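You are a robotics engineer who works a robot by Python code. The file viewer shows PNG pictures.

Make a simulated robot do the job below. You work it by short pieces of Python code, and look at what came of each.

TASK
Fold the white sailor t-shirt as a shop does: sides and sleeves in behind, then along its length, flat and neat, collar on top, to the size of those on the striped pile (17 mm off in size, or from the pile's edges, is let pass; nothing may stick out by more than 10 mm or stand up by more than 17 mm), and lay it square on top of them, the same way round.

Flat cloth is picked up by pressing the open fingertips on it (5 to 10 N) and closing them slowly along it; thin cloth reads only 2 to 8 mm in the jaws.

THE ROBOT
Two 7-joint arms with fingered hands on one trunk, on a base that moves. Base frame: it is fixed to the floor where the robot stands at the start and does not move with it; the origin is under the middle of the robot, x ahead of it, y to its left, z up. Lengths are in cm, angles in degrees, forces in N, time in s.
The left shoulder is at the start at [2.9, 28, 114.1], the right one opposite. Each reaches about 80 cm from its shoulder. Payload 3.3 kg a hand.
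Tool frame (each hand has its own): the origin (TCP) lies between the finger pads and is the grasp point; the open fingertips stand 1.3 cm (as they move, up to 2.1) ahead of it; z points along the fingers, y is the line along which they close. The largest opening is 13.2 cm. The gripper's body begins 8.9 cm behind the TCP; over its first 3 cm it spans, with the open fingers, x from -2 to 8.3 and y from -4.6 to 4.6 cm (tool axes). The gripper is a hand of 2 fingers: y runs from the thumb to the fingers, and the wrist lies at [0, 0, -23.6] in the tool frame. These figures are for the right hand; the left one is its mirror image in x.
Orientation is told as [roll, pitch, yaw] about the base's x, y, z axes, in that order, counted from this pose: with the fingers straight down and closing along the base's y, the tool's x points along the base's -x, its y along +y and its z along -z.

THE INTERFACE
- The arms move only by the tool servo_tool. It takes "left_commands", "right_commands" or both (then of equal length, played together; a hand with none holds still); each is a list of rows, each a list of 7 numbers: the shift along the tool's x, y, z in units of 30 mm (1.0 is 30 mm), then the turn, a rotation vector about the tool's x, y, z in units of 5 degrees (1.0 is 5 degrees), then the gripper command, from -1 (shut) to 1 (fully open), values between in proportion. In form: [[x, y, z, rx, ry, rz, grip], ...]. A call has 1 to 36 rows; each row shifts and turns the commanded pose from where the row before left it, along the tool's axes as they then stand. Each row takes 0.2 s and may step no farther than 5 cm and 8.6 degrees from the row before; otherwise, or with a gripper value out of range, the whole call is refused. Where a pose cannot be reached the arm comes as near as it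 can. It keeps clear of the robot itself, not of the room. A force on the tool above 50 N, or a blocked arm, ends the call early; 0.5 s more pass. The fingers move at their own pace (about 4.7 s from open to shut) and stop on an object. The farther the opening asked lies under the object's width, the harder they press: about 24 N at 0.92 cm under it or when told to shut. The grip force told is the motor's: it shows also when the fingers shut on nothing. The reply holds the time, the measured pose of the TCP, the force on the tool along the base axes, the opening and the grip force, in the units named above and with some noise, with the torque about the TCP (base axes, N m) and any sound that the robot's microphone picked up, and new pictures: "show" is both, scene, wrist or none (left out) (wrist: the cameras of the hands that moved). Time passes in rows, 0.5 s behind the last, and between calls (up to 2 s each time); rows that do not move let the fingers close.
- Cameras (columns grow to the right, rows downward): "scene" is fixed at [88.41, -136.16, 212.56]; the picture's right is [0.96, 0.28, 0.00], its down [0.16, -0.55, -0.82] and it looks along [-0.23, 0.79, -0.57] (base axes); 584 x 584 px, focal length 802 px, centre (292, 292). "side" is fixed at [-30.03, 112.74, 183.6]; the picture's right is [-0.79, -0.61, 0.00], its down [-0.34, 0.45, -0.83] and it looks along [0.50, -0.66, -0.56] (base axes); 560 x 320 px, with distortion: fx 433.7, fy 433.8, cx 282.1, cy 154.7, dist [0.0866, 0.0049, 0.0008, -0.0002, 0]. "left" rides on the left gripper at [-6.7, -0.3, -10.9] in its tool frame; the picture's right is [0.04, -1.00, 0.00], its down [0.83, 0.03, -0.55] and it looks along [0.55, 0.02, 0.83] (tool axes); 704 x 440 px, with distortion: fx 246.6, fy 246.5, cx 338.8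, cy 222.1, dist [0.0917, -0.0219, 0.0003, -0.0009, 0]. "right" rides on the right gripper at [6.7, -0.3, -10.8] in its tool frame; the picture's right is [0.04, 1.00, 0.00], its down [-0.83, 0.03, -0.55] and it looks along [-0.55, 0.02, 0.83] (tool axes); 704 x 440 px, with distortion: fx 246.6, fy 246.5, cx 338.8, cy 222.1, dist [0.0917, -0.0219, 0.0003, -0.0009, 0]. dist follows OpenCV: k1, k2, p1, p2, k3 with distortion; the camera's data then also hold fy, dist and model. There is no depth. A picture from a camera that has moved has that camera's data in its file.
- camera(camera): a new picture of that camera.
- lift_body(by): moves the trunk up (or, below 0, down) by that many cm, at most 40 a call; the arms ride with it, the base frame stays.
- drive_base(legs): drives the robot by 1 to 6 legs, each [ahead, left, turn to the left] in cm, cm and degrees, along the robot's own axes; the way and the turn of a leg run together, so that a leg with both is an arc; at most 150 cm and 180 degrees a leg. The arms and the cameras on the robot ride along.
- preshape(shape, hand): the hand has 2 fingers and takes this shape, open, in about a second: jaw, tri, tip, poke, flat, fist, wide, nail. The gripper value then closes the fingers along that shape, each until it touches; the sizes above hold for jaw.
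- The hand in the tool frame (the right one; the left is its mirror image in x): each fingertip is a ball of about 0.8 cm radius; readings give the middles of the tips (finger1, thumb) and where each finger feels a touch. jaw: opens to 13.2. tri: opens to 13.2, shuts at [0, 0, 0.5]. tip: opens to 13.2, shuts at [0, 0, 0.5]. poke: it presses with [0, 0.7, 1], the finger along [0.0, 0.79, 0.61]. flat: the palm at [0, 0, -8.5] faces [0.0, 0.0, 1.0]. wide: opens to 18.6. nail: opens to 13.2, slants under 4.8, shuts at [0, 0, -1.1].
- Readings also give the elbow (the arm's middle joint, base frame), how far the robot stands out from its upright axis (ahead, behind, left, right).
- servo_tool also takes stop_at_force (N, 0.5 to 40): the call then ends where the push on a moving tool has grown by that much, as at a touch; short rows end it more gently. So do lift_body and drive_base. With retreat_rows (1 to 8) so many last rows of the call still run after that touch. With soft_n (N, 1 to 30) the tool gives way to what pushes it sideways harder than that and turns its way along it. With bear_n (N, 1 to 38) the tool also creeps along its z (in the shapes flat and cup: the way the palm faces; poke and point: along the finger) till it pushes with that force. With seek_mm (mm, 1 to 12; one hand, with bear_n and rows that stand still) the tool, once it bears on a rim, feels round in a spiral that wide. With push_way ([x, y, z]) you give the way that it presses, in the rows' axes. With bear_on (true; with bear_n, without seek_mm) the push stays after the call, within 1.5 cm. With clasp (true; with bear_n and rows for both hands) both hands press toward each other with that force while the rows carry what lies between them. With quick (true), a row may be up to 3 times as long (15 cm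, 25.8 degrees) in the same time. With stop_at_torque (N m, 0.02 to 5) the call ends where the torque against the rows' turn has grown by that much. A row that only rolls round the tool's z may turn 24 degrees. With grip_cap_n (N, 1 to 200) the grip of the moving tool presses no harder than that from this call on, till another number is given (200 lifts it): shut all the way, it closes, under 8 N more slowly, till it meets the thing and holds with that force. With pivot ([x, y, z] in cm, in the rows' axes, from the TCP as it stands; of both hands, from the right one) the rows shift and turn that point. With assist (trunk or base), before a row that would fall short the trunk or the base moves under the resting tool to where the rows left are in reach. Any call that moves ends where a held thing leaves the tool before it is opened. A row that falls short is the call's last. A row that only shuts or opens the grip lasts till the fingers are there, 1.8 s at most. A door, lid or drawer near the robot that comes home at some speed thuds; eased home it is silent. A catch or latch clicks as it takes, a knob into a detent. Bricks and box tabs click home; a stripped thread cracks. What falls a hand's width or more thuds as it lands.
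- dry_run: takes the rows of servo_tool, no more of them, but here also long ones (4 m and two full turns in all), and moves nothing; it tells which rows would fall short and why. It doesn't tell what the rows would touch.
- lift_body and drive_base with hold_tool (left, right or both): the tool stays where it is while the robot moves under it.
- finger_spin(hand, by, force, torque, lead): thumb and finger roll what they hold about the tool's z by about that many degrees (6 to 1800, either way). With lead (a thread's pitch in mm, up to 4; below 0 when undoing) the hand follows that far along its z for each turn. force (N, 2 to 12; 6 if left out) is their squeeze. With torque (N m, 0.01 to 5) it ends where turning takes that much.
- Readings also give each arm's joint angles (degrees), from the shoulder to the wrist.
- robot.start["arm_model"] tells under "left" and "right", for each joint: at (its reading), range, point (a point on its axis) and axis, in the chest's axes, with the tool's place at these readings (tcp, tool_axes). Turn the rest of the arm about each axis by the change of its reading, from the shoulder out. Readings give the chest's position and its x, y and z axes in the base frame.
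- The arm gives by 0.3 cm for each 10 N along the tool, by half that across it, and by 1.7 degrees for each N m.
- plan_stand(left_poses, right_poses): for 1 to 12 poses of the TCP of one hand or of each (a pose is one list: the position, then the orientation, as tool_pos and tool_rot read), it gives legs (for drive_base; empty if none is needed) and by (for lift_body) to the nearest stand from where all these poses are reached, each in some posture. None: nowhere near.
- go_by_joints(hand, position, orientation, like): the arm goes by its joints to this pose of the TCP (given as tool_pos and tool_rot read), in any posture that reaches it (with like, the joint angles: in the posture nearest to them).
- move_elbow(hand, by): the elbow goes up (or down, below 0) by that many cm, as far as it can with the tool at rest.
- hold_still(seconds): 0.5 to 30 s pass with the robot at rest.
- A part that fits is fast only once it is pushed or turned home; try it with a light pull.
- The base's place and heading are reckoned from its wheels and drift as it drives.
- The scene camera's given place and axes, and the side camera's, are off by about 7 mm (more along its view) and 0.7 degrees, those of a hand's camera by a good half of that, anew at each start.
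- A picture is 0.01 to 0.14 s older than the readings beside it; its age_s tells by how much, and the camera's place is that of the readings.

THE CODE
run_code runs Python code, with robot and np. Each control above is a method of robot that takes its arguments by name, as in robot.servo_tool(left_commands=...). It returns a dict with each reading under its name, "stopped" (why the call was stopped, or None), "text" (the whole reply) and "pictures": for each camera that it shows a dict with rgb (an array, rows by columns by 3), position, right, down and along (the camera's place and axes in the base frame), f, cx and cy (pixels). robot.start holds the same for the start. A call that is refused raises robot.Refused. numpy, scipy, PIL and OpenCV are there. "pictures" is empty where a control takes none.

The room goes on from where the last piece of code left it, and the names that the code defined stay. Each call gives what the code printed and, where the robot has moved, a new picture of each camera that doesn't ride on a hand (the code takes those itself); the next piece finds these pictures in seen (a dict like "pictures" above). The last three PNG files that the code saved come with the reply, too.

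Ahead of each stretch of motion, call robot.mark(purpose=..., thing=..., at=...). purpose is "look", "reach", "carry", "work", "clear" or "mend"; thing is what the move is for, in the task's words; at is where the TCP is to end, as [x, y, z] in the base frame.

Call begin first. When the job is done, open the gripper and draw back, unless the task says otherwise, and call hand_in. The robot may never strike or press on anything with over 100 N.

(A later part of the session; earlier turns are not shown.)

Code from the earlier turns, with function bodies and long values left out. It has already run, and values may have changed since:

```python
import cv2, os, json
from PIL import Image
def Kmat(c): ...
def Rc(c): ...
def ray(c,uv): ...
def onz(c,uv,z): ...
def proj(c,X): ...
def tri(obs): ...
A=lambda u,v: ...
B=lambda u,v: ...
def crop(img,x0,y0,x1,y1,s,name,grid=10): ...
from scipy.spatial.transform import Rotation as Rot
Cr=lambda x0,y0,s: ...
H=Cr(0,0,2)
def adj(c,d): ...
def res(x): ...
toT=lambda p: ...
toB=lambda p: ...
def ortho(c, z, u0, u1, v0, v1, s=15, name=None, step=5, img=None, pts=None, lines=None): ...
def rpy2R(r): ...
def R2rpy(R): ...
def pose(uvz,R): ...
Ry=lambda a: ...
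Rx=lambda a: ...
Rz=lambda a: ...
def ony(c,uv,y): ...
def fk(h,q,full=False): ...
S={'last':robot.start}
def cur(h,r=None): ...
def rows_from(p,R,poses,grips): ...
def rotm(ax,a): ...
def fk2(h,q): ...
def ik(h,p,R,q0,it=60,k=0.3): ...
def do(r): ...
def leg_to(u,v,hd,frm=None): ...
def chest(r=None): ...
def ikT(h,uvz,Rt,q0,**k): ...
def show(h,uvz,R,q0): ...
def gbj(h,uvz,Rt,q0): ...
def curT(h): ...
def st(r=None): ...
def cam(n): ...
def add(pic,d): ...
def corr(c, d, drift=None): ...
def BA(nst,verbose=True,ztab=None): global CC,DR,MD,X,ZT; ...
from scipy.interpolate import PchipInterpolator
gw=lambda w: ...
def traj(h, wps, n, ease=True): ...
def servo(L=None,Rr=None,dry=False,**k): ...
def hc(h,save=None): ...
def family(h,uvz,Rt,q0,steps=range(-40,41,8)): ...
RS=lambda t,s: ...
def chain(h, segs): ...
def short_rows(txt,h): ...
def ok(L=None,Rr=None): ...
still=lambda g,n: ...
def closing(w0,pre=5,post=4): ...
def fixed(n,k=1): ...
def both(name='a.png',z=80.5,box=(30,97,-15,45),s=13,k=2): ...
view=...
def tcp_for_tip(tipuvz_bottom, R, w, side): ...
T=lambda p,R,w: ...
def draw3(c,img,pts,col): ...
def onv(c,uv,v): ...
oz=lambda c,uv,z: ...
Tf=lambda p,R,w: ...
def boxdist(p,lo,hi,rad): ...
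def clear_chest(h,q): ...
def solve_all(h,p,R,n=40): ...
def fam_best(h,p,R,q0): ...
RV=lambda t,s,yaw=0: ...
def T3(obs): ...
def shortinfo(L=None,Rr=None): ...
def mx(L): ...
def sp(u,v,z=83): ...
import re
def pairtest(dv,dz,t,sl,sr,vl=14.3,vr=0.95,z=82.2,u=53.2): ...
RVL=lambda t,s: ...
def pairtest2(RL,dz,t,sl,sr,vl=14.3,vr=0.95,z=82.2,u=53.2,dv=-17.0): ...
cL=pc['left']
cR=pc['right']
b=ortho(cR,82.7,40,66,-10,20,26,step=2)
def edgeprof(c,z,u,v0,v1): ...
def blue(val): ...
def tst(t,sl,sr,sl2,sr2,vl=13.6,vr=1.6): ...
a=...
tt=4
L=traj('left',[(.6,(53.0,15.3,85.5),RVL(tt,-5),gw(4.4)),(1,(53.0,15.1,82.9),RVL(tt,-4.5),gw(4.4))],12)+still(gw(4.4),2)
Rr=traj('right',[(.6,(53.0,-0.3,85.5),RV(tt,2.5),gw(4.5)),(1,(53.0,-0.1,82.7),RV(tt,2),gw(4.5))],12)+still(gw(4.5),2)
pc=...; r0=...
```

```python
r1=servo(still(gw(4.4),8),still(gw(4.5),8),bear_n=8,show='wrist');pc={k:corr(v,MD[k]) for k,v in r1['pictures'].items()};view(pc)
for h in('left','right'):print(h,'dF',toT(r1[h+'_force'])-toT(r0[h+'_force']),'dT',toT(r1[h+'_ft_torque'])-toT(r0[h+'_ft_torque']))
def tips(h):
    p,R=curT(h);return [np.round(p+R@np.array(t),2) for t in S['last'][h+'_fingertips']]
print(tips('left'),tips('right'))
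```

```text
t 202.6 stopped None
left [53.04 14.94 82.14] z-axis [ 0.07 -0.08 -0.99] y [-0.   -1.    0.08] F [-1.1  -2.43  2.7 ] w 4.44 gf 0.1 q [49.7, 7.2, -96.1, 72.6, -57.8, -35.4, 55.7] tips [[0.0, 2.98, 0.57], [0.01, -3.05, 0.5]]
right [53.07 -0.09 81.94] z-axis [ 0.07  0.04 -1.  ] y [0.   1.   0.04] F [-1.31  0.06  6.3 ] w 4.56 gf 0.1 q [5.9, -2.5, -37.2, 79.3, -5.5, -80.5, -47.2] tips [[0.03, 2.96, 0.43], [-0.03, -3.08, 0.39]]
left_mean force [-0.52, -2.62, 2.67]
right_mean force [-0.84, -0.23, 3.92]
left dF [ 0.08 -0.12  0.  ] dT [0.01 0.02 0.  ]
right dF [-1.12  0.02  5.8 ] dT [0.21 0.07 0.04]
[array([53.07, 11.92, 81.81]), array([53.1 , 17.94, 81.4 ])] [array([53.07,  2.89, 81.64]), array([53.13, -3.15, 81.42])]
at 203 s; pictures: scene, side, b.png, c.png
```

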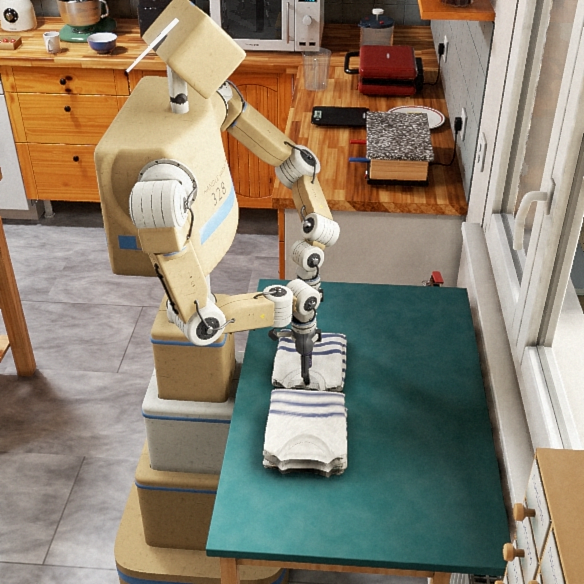

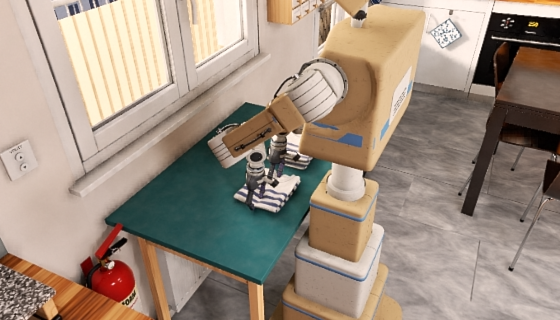

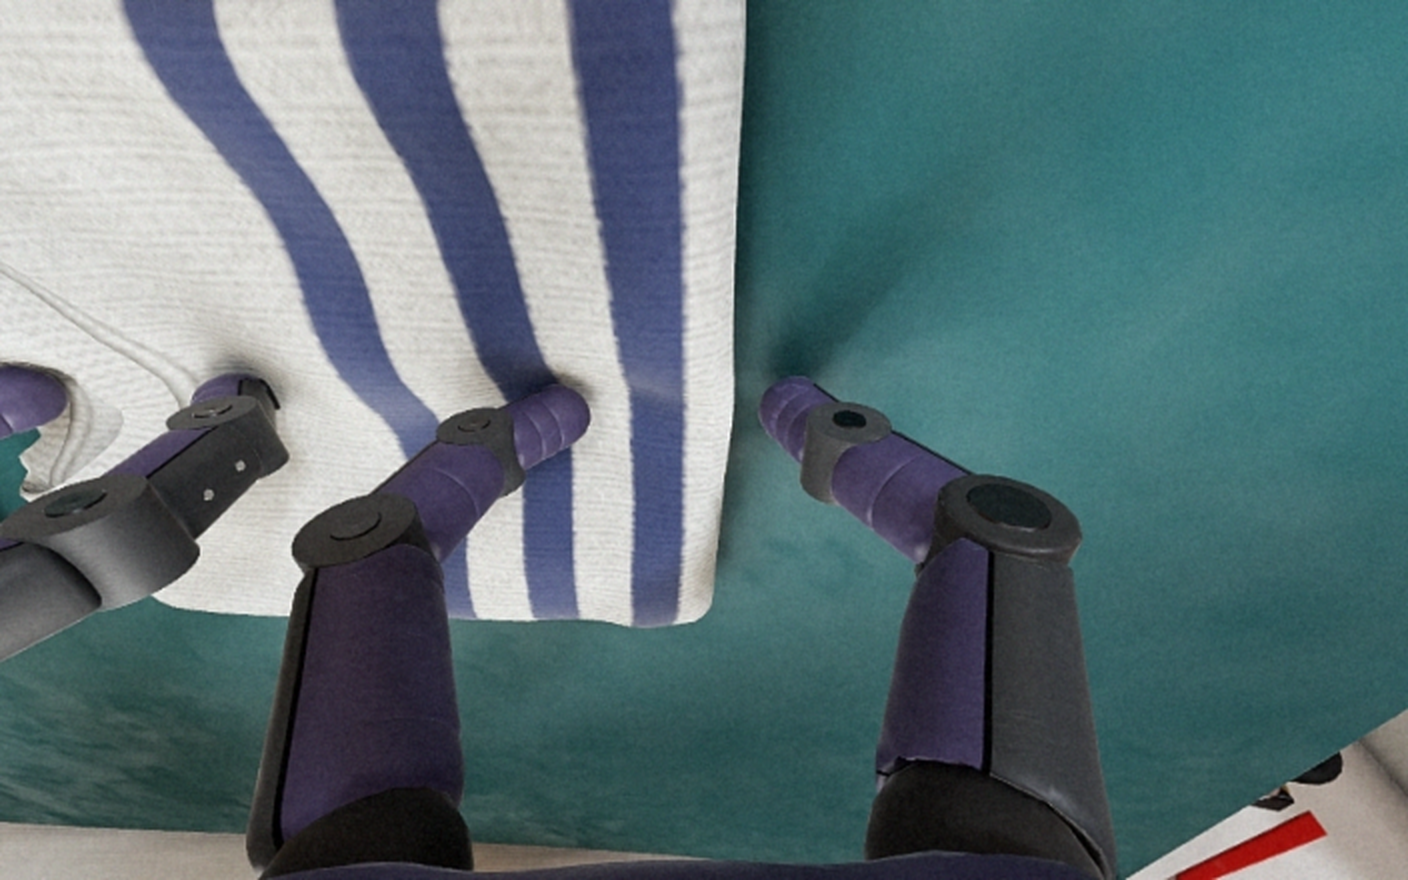

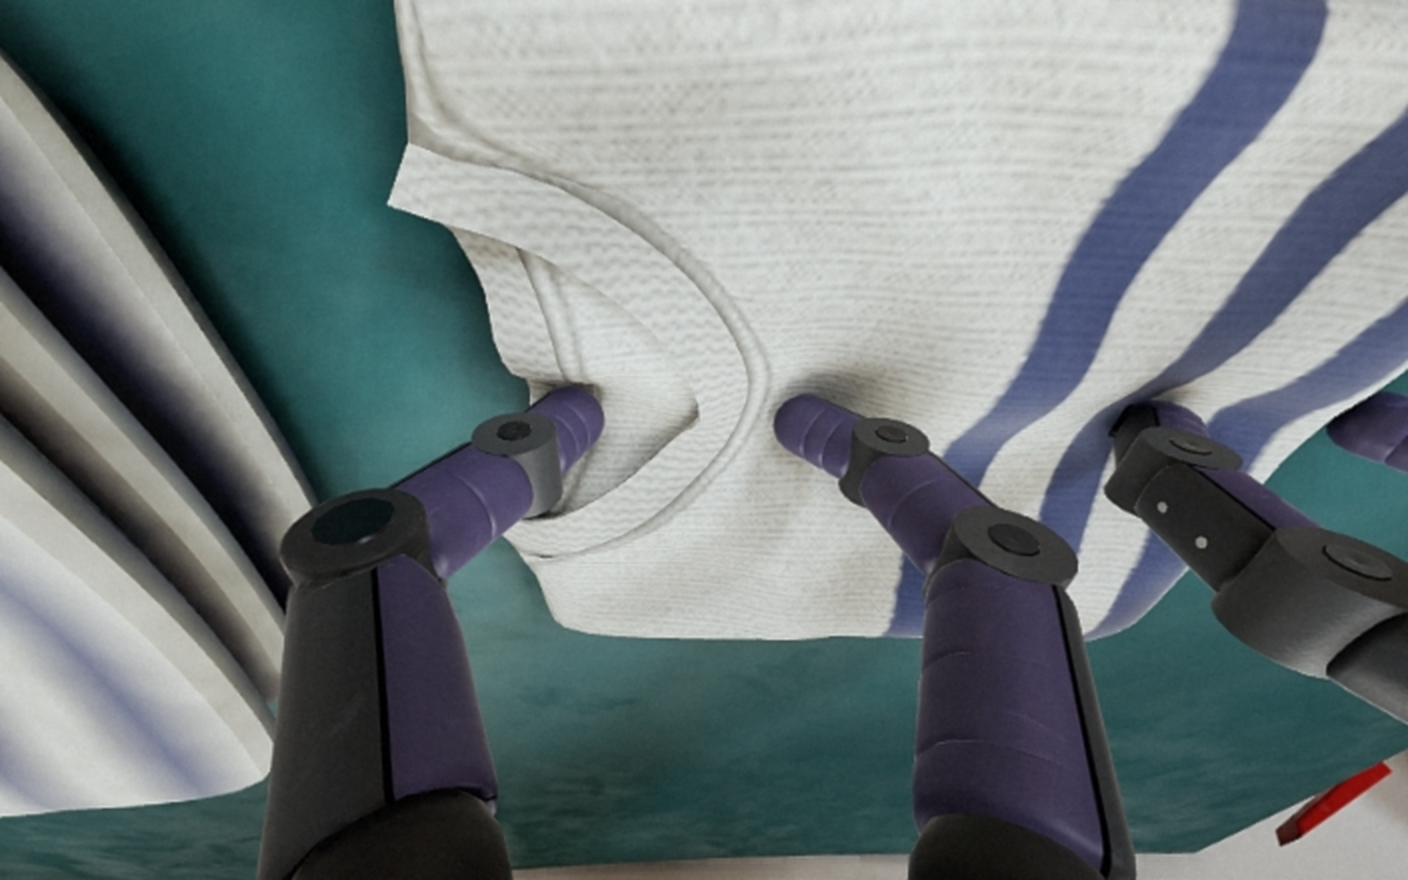

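```python
pl,_=curT('left');pr,_=curT('right')
L=traj('left',[(1,pl+[0,0,-.2],RVL(tt,-6),gw(4.4))],3,ease=False)+still(gw(4.4),6)
Rr=traj('right',[(1,pr+[0,0,-.05],RV(tt,4.5),gw(4.5))],3,ease=False)+still(gw(4.5),6)
r1=servo(L,Rr,bear_n=9)
for h in('left','right'):print(h,'dF',toT(r1[h+'_force'])-toT(r0[h+'_force']),'dT',toT(r1[h+'_ft_torque'])-toT(r0[h+'_ft_torque']))
print(tips('left'),tips('right'));print(r1['text'][-900:])
```

```text
t 204.7 stopped None
left [53.09 14.93 81.72] z-axis [ 0.07 -0.1  -0.99] y [ 0.  -1.   0.1] F [-1.63 -1.51  9.4 ] w 4.32 gf 0.1 q [49.2, 7.9, -96.3, 72.2, -55.7, -34.7, 54.2] tips [[0.04, 3.0, 0.58], [0.04, -3.03, 0.48]]
right [53.07 -0.15 81.89] z-axis [ 0.07  0.07 -0.99] y [-0.    1.    0.07] F [-1.39 -0.33  9.2 ] w 4.47 gf 0.1 q [4.7, -3.0, -33.9, 79.9, -7.3, -79.5, -48.7] tips [[0.02, 3.08, 0.5], [0.02, -3.09, 0.49]]
left_mean force [-1.12, -1.78, 8.13]
left_touch [None, [-0.42, -3.4, 1.4]]
right_mean force [-1.18, -0.72, 9.2]
left dF [-0.45  0.8   6.7 ] dT [ 0.13  0.05 -0.02]
right dF [-1.2  -0.37  8.7 ] dT [0.05 0.03 0.02]
[array([53.18, 11.88, 81.44]), array([53.16, 17.9 , 80.95])] [array([53.08,  2.96, 81.62]), array([53.08, -3.2 , 81.17])]

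left_touch: [-, [-0.42, -3.4, 1.4]]
left_joint angles: [49.2, 7.9, -96.3, 72.2, -55.7, -34.7, 54.2]
left_elbow: [38.9, 45.2, 119.9]
right_tool_pos: [52.07, 10.25, 81.89]
right_tool_rot: [4.3, -4.0, 11.0]
right_force: [-1.3, -0.6, 9.2]
right_mean force: [-1.18, -0.72, 9.2]
right_ft_torque: [0.05, 0.01, 0.03]
right_width: 4.47
right_grip_force: 0.1
right_shape: jaw
right_fingertips: [[0.02, 3.08, 0.5], [0.02, -3.09, 0.49]]
right_joint angles: [4.7, -3.0, -33.9, 79.9, -7.3, -79.5, -48.7]
right_elbow: [32.6, -11.3, 110.5]
left joints allow a turn about the tool's z of: [260.0, -240.0]
right joints allow a turn about the tool's z of: [50.0, -260.0]
trunk travel left (down, up): [-67.3, 8.8]
robot x, y, heading: [21.11, 12.0, 11.4]
stands out: [37.0, 29.0, 36.0, 34.0]
chest position: [21.41, 11.9, 139.14]
chest axes: [[0.9808, 0.195, -0.0028], [-0.195, 0.9808, -0.0002], [0.0027, 0.0008, 1.0]]
at 205 s; pictures: scene, side
```

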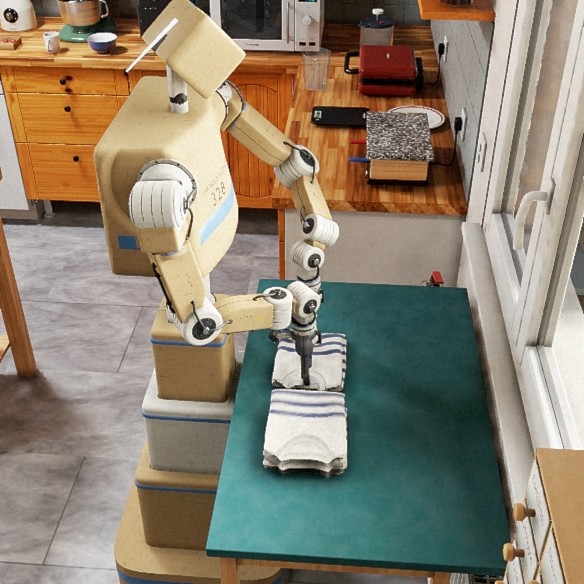

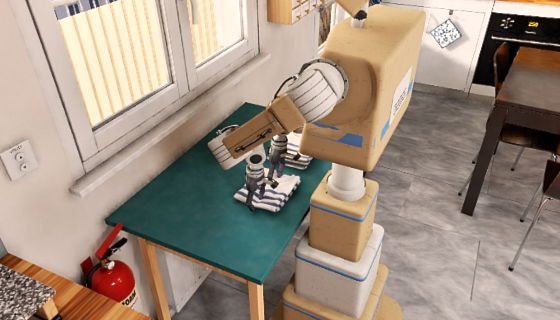

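```python
def pinch_rows(h,w0,sgn,Rf,s0,s1):
    p0,R0_=curT(h);ws=[w0,w0];w=w0
    while w-0.36>1.15:
        w-=0.36;ws+=[w,w]
    n=len(ws);poses=[];gs=[]
    for i,w_ in enumerate(ws):
        sh=max(0,(i-1))*0.09
        f=(1/(w_+1.7)-1/(w0+1.7))/(1/(ws[-1]+1.7)-1/(w0+1.7))
        poses.append((p0+[0,sgn*sh,0],Rf(s0+(s1-s0)*f)));gs.append(gw(w_))
    return rows_from(p0,R0_,poses,gs)+still(-1,5)
L=pinch_rows('left',4.45,-1,lambda s:RVL(tt,-s),5.5,8.5);Rr=pinch_rows('right',4.5,1,lambda s:RV(tt,s),4.5,8.5)
print(len(L),len(Rr),mx(L),mx(Rr))
if len(L)==len(Rr) and ok(L,Rr):
    robot.mark(purpose='reach',thing='two ends of the folded white sailor t-shirt',at=list(map(float,toB([53.1,13.3,81.8]))))
    r=servo(L,Rr,bear_n=9,show='both');pc={k:corr(v,MD[k]) for k,v in r['pictures'].items()};view(pc,box=(38,70,-15,25),z=82,s=22)
    print(tips('left'),tips('right'))
```

```text
25 25 (0.09, 0.63) (0.09, 0.83)
t 209.9 stopped None
left [53.12 13.24 81.4 ] z-axis [ 0.07 -0.15 -0.99] y [ 0.   -0.99  0.15] F [-0.51 -1.02  9.2 ] w 0.99 gf 24.0 q [48.3, 7.7, -96.2, 71.3, -51.6, -33.2, 51.5] tips [[0.04, 0.64, 0.2], [-0.01, -1.02, 0.31]]
right [53.21  1.41 81.68] z-axis [ 0.07  0.14 -0.99] y [0.   0.99 0.14] F [ 0.61 -2.57  8.  ] w 1.5 gf 23.5 q [3.7, -5.3, -30.2, 78.5, -9.5, -76.6, -50.0] tips [[-0.03, 0.78, 0.18], [-0.04, -1.18, 0.27]]
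left_mean force [-0.6, -0.51, 9.05]
left_touch [None, [-0.53, -1.1, 1.21]]
right_mean force [0.77, -2.43, 7.82]
[array([53.18, 12.57, 81.3 ]), array([53.13, 14.2 , 80.94])] [array([53.25,  2.21, 81.61]), array([53.26,  0.28, 81.25])]
at 210 s; pictures: scene, side, a.png, b.png, c.png
```

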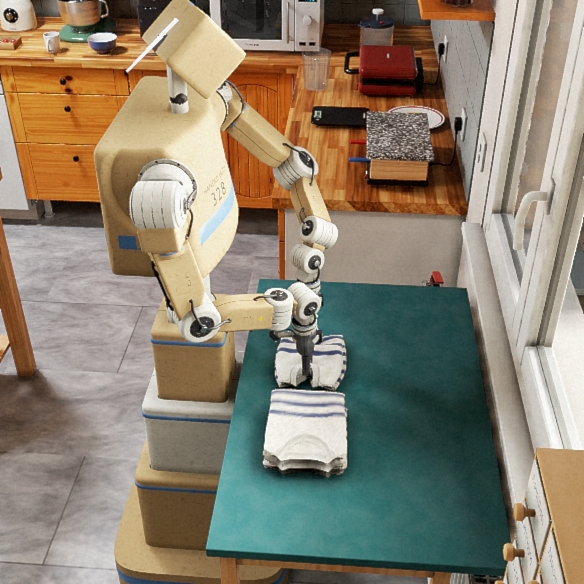

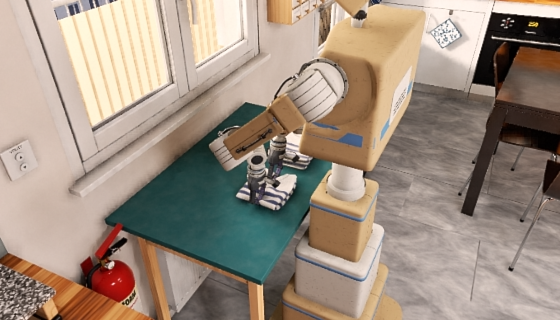

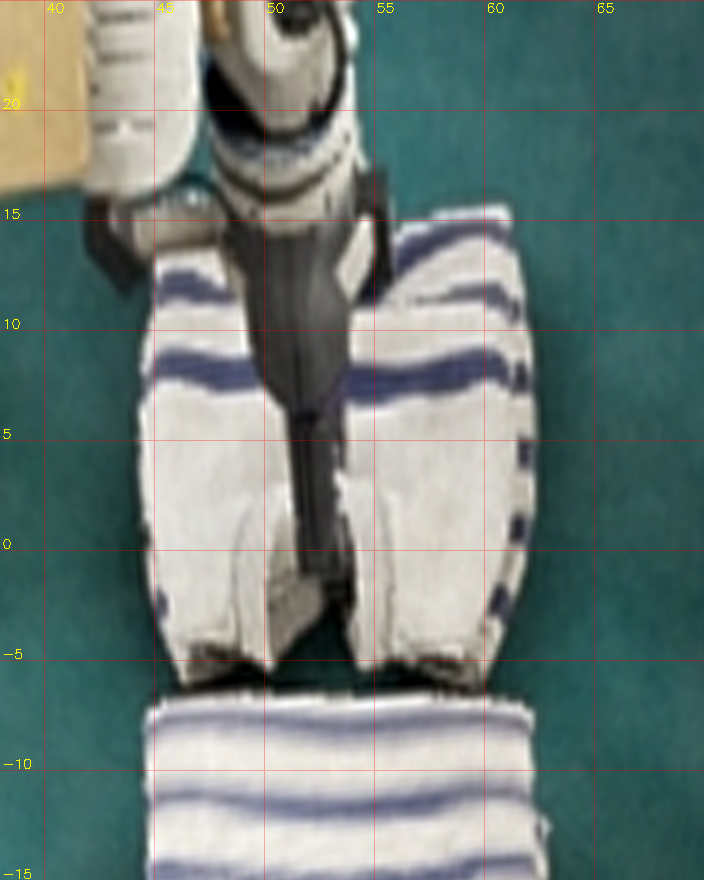

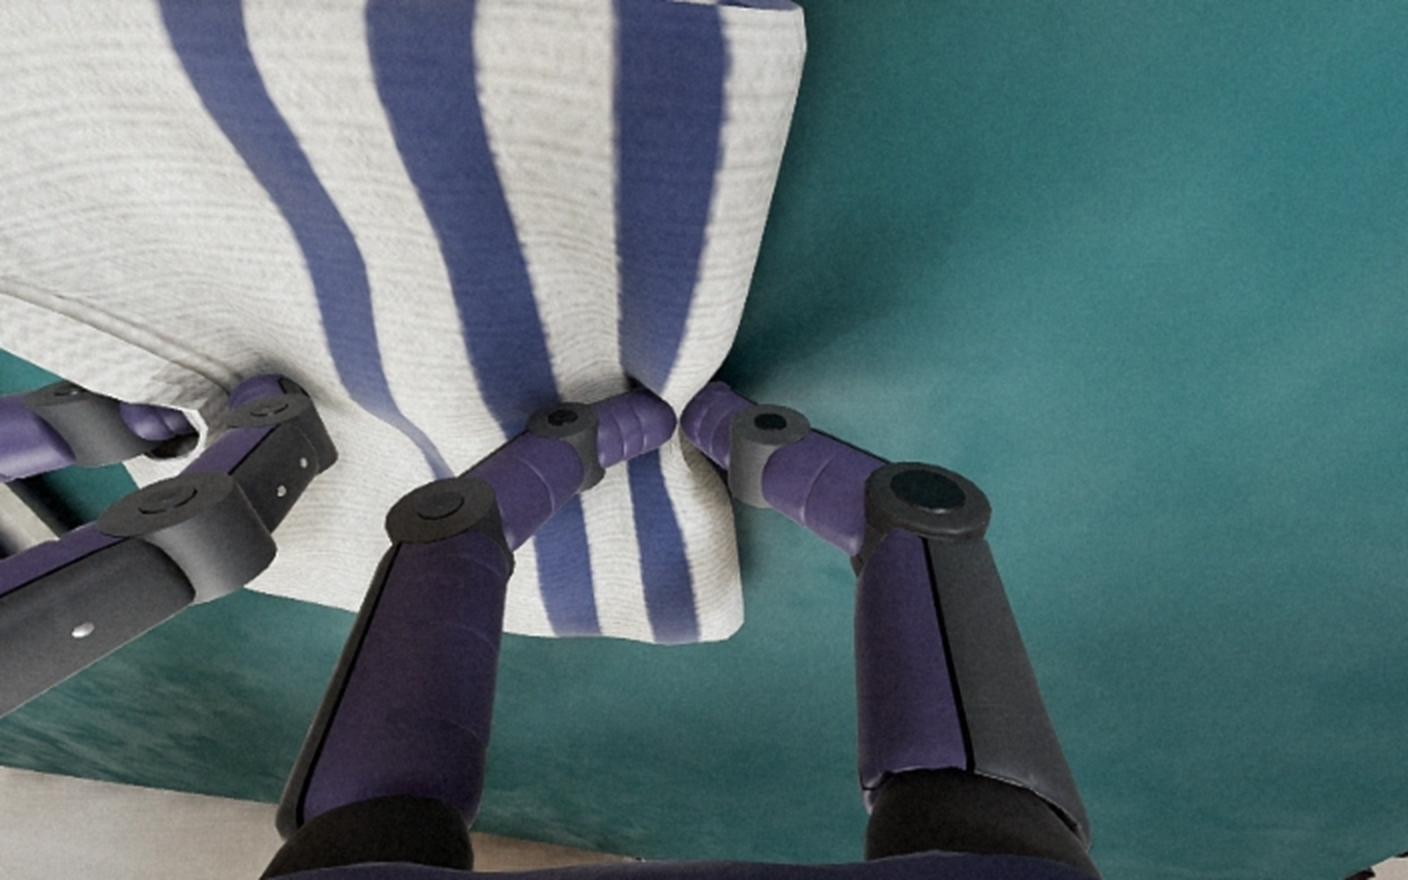

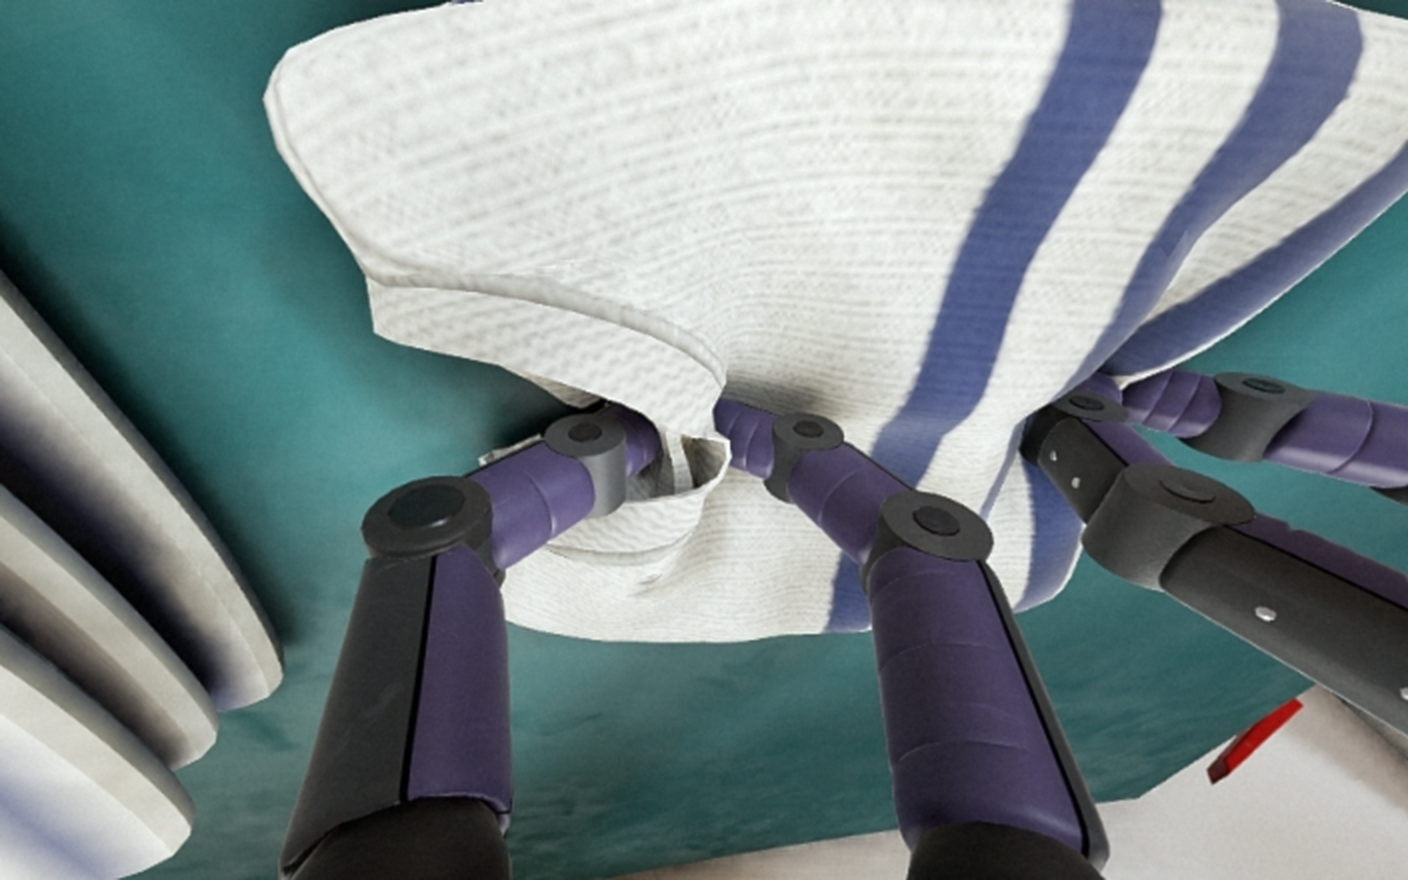

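```python
pl,Rl=curT('left');pr,Rr_=curT('right')
L=traj('left',[(1,[pl[0],pl[1]+0.1,87.5],Rl,-1)],9);Rr=traj('right',[(1,[pr[0],pr[1]-0.1,87.7],Rr_,-1)],9)
for rows in(L,Rr):
    for x in rows:x[6]=-1
if ok(L,Rr):
    robot.mark(purpose='carry',thing='folded white sailor t-shirt',at=list(map(float,toB([53.9,-13.9,88]))))
    r=servo(L,Rr,show='both');pc={k:corr(v,MD[k]) for k,v in r['pictures'].items()};pc['side']=fixed('side')
    view(pc)
    def both_crop(p,name='a.png'):
        a=proj(pc['scene'],toB(p))[0].astype(int);b=proj(pc['side'],toB(p))[0].astype(int)
        A=cv2.resize(pc['scene']['rgb'][a[1]-55:a[1]+55,a[0]-55:a[0]+55],(770,770),interpolation=cv2.INTER_CUBIC)
        B=cv2.resize(pc['side']['rgb'][b[1]-42:b[1]+42,b[0]-42:b[0]+42],(770,770),interpolation=cv2.INTER_CUBIC)
        Image.fromarray(np.hstack([A,B])).save(name)
    both_crop([53,5,84])
```

```text
t 212.3 stopped None
left [53.11 13.31 87.28] z-axis [ 0.07 -0.15 -0.99] y [ 0.   -0.99  0.15] F [-1.12 -2.53  1.9 ] w 0.99 gf 23.8 q [52.4, 10.4, -90.4, 84.8, -65.9, -36.5, 64.0] tips [[0.04, 0.64, 0.2], [-0.01, -1.02, 0.31]]
right [53.08  1.4  87.38] z-axis [ 0.07  0.14 -0.99] y [0.   0.99 0.14] F [ 0.1  -0.02 -0.2 ] w 1.41 gf 23.9 q [1.3, -6.6, -28.0, 92.4, -11.7, -89.2, -50.1] tips [[-0.03, 0.78, 0.18], [-0.06, -1.23, 0.19]]
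at 213 s; pictures: scene, side, b.png, c.png, a.png
```

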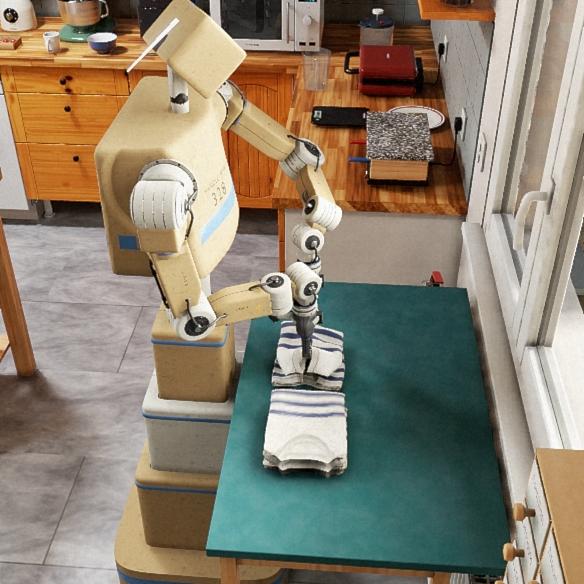

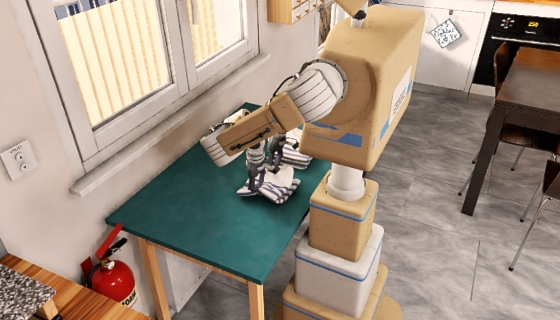

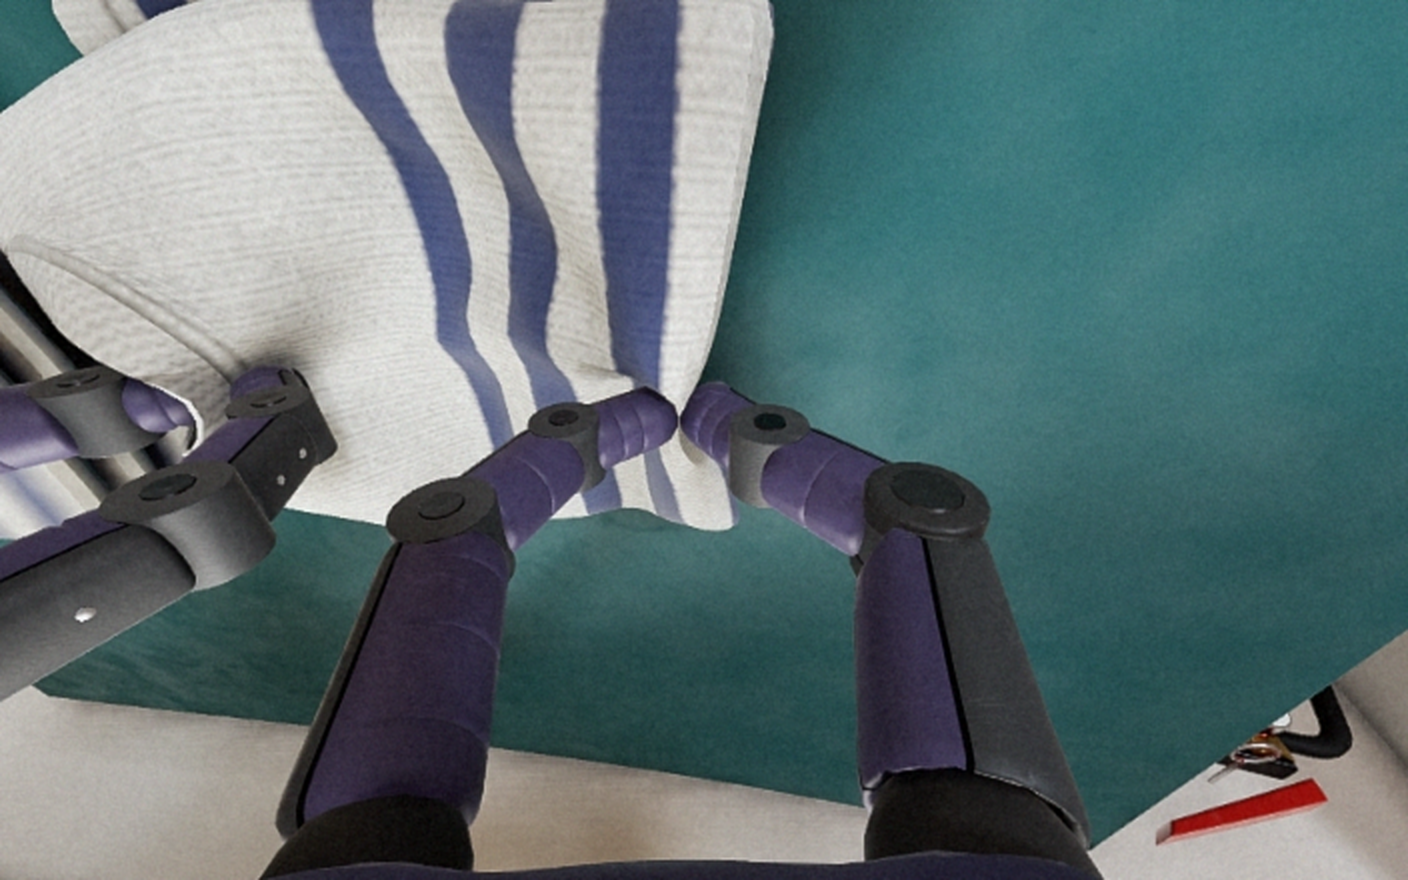

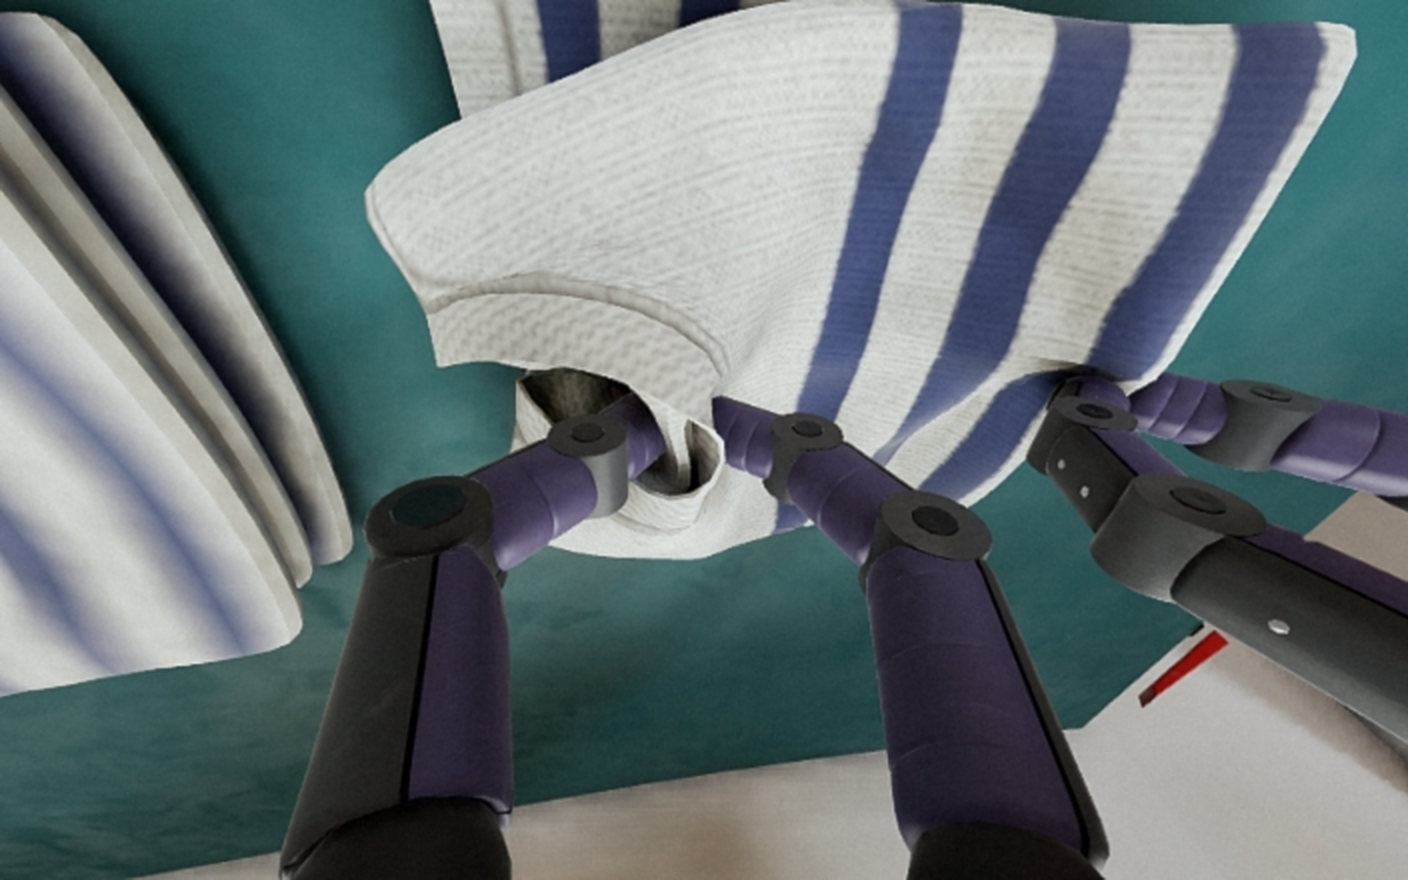

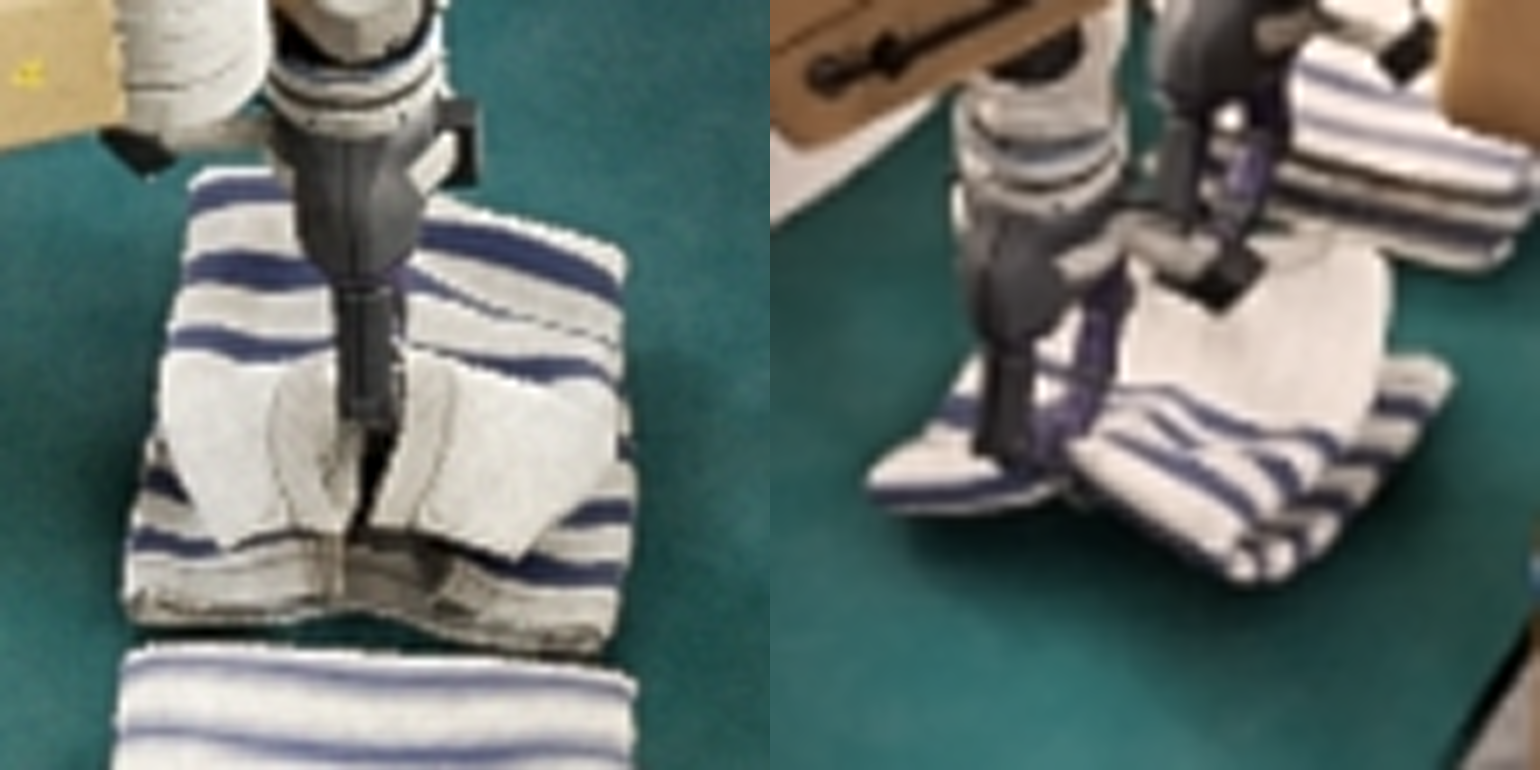

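```python
P1=dict(pc)
crop(pc['left']['rgb'],260,130,420,280,7,'a.png',grid=0)
crop(pc['right']['rgb'],480,120,660,260,7,'b.png',grid=0)
crop(pc['right']['rgb'],200,120,420,300,6,'c.png',grid=0)
```

```text
at 213 s; pictures: a.png, b.png, c.png
```

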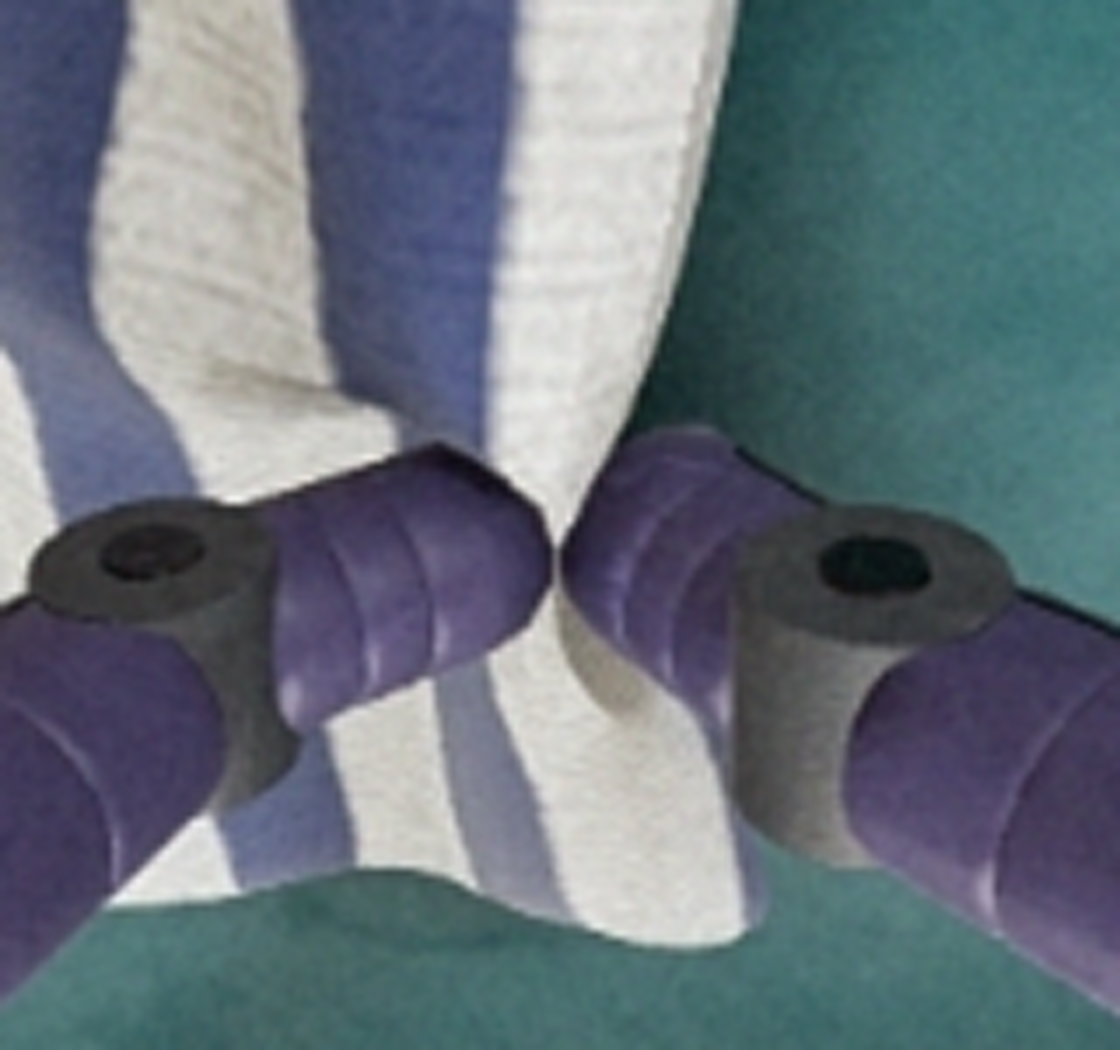

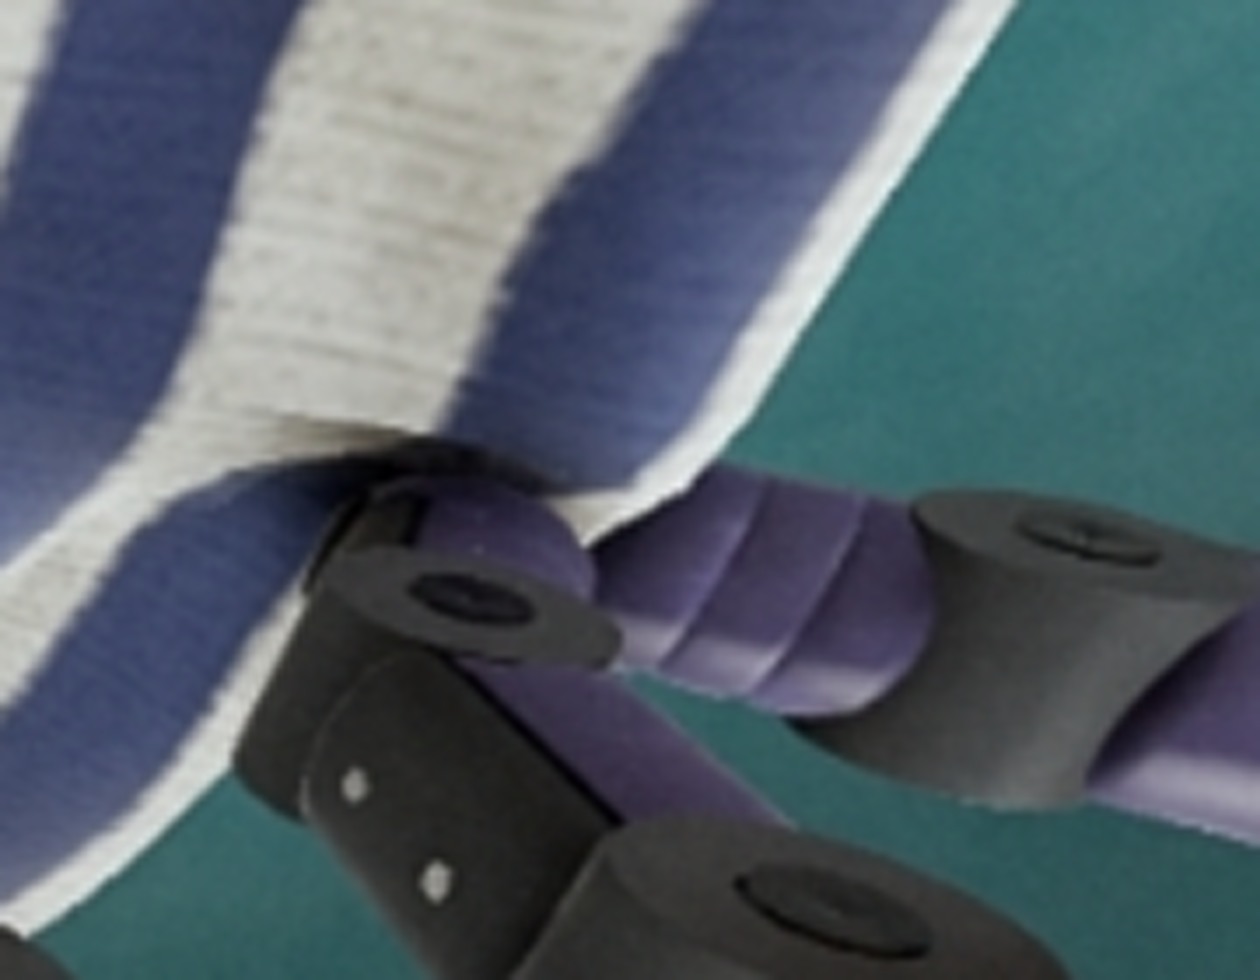

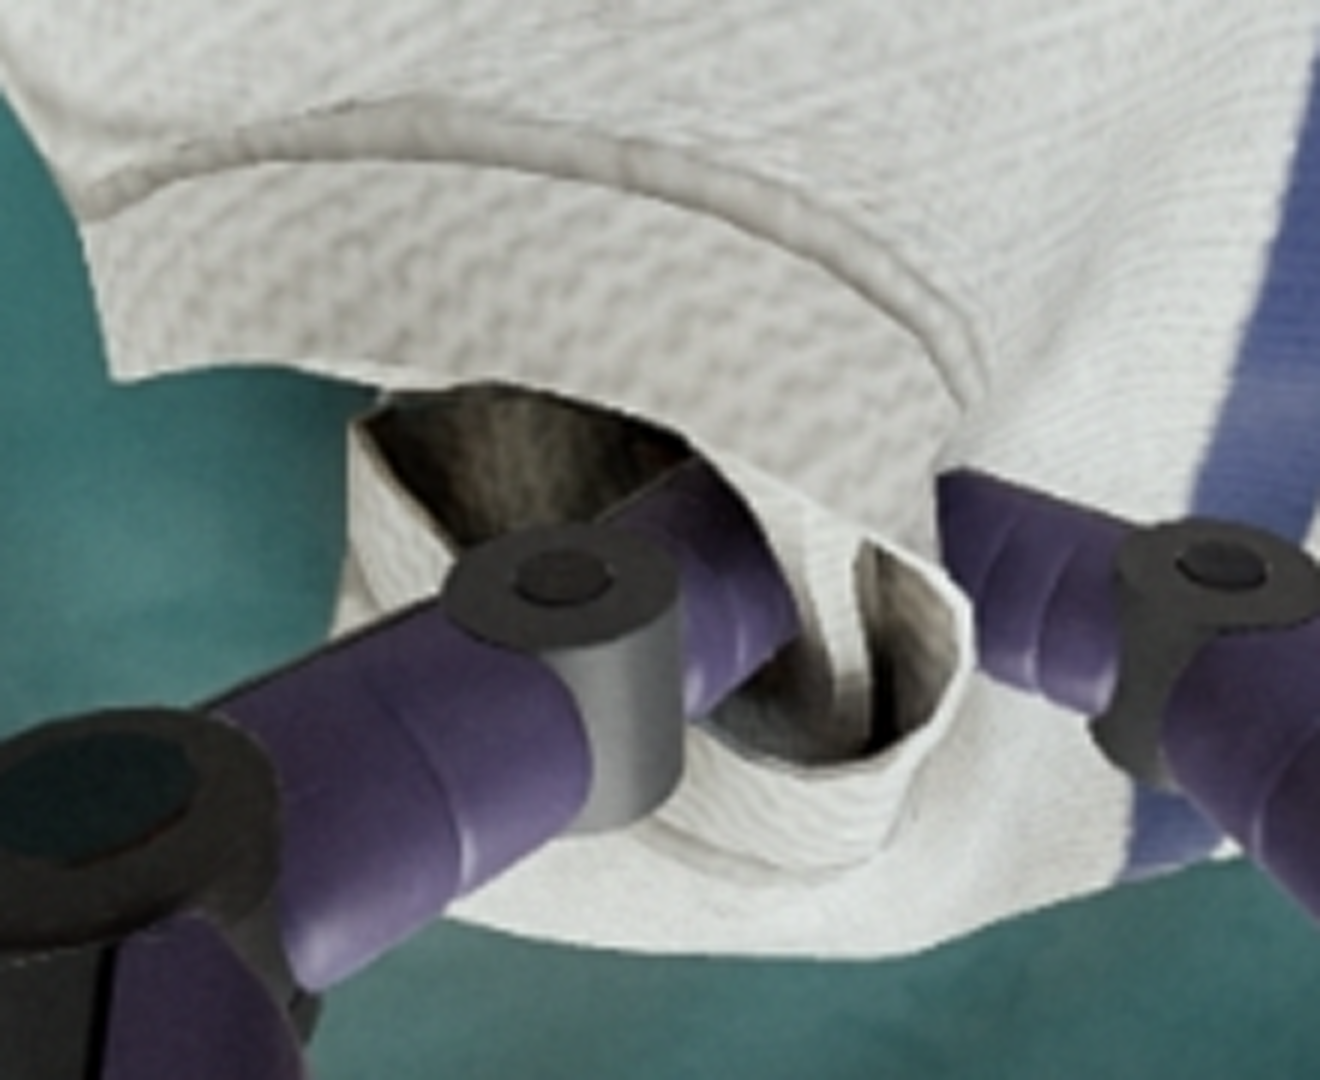

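```python
pl,Rl=curT('left');pr,Rr_=curT('right')
L=traj('left',[(1,[53.1,15.6,82.2],RVL(tt,-8.5),-1)],9);Rr=traj('right',[(1,[53.1,2.1,82.3],RV(tt,7),-1)],9)
for rows in(L,Rr):
    for x in rows:x[6]=-1
def ext(h,rows,wps,n,g0,ease=False):
    # continue rows from where they end
    p,R=curT(h)
    for x in rows:
        p=p+R@(np.array(x[:3])*3);R=R@Rot.from_rotvec(np.radians(np.array(x[3:6])*5)).as_matrix()
    s=[0]+[w[0] for w in wps];Pp=np.array([p]+[np.array(w[1],float) for w in wps])
    rv=np.array([np.zeros(3)]+[Rot.from_matrix(w[2]@R.T).as_rotvec() for w in wps]);gs=[g0]+[w[3] for w in wps]
    t=np.arange(1,n+1)/n;t2=t-np.sin(2*np.pi*t)/(2*np.pi)*0.6 if ease else t
    pp=PchipInterpolator(s,Pp)(t2);rr=PchipInterpolator(s,rv)(t2);gg=np.interp(t,s,gs)
    return rows+rows_from(p,R,[(a,Rot.from_rotvec(b).as_matrix()@R) for a,b in zip(pp,rr)],gg)
L=ext('left',L,[(.55,[53.1,15.8,82.6],RVL(tt,-6),gw(4.5)),(1,[53.1,15.3,85.5],RVL(tt,-3),gw(5.2))],15,gw(1.0))
Rr=ext('right',Rr,[(.55,[53.1,0.0,82.5],RV(tt,4),gw(4.5)),(1,[53.1,-1.0,86.5],RV(tt,4),gw(5.5))],15,gw(1.2))
print(mx(L),mx(Rr))
if ok(L,Rr):
    robot.mark(purpose='mend',thing='folded white sailor t-shirt, whose hem slipped out of the pinch',at=list(map(float,toB([53.1,15.3,85.5]))))
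    r=servo(L,Rr,show='both');pc={k:corr(v,MD[k]) for k,v in r['pictures'].items()};pc['side']=fixed('side');view(pc,box=(38,70,-15,25),z=82,s=22)
```

```text
(0.98, 0.5) (0.9, 0.56)
t 218.5 stopped None
left [53.1  15.32 85.51] z-axis [ 0.07 -0.05 -1.  ] y [-0.   -1.    0.05] F [-1.08 -2.33  2.6 ] w 5.04 gf 0.0 q [51.4, 7.8, -91.3, 79.1, -69.0, -38.8, 63.3] tips [[0.08, 3.27, 0.46], [-0.03, -3.41, 0.49]]
right [53.09 -0.97 86.48] z-axis [ 0.07  0.07 -1.  ] y [-0.    1.    0.07] F [ 0.33  0.14 -0.1 ] w 5.49 gf 0.1 q [2.5, -2.9, -31.0, 92.0, -10.9, -89.9, -48.2] tips [[-0.01, 3.51, 0.53], [-0.01, -3.63, 0.46]]
at 219 s; pictures: scene, side, a.png, b.png, c.png
```

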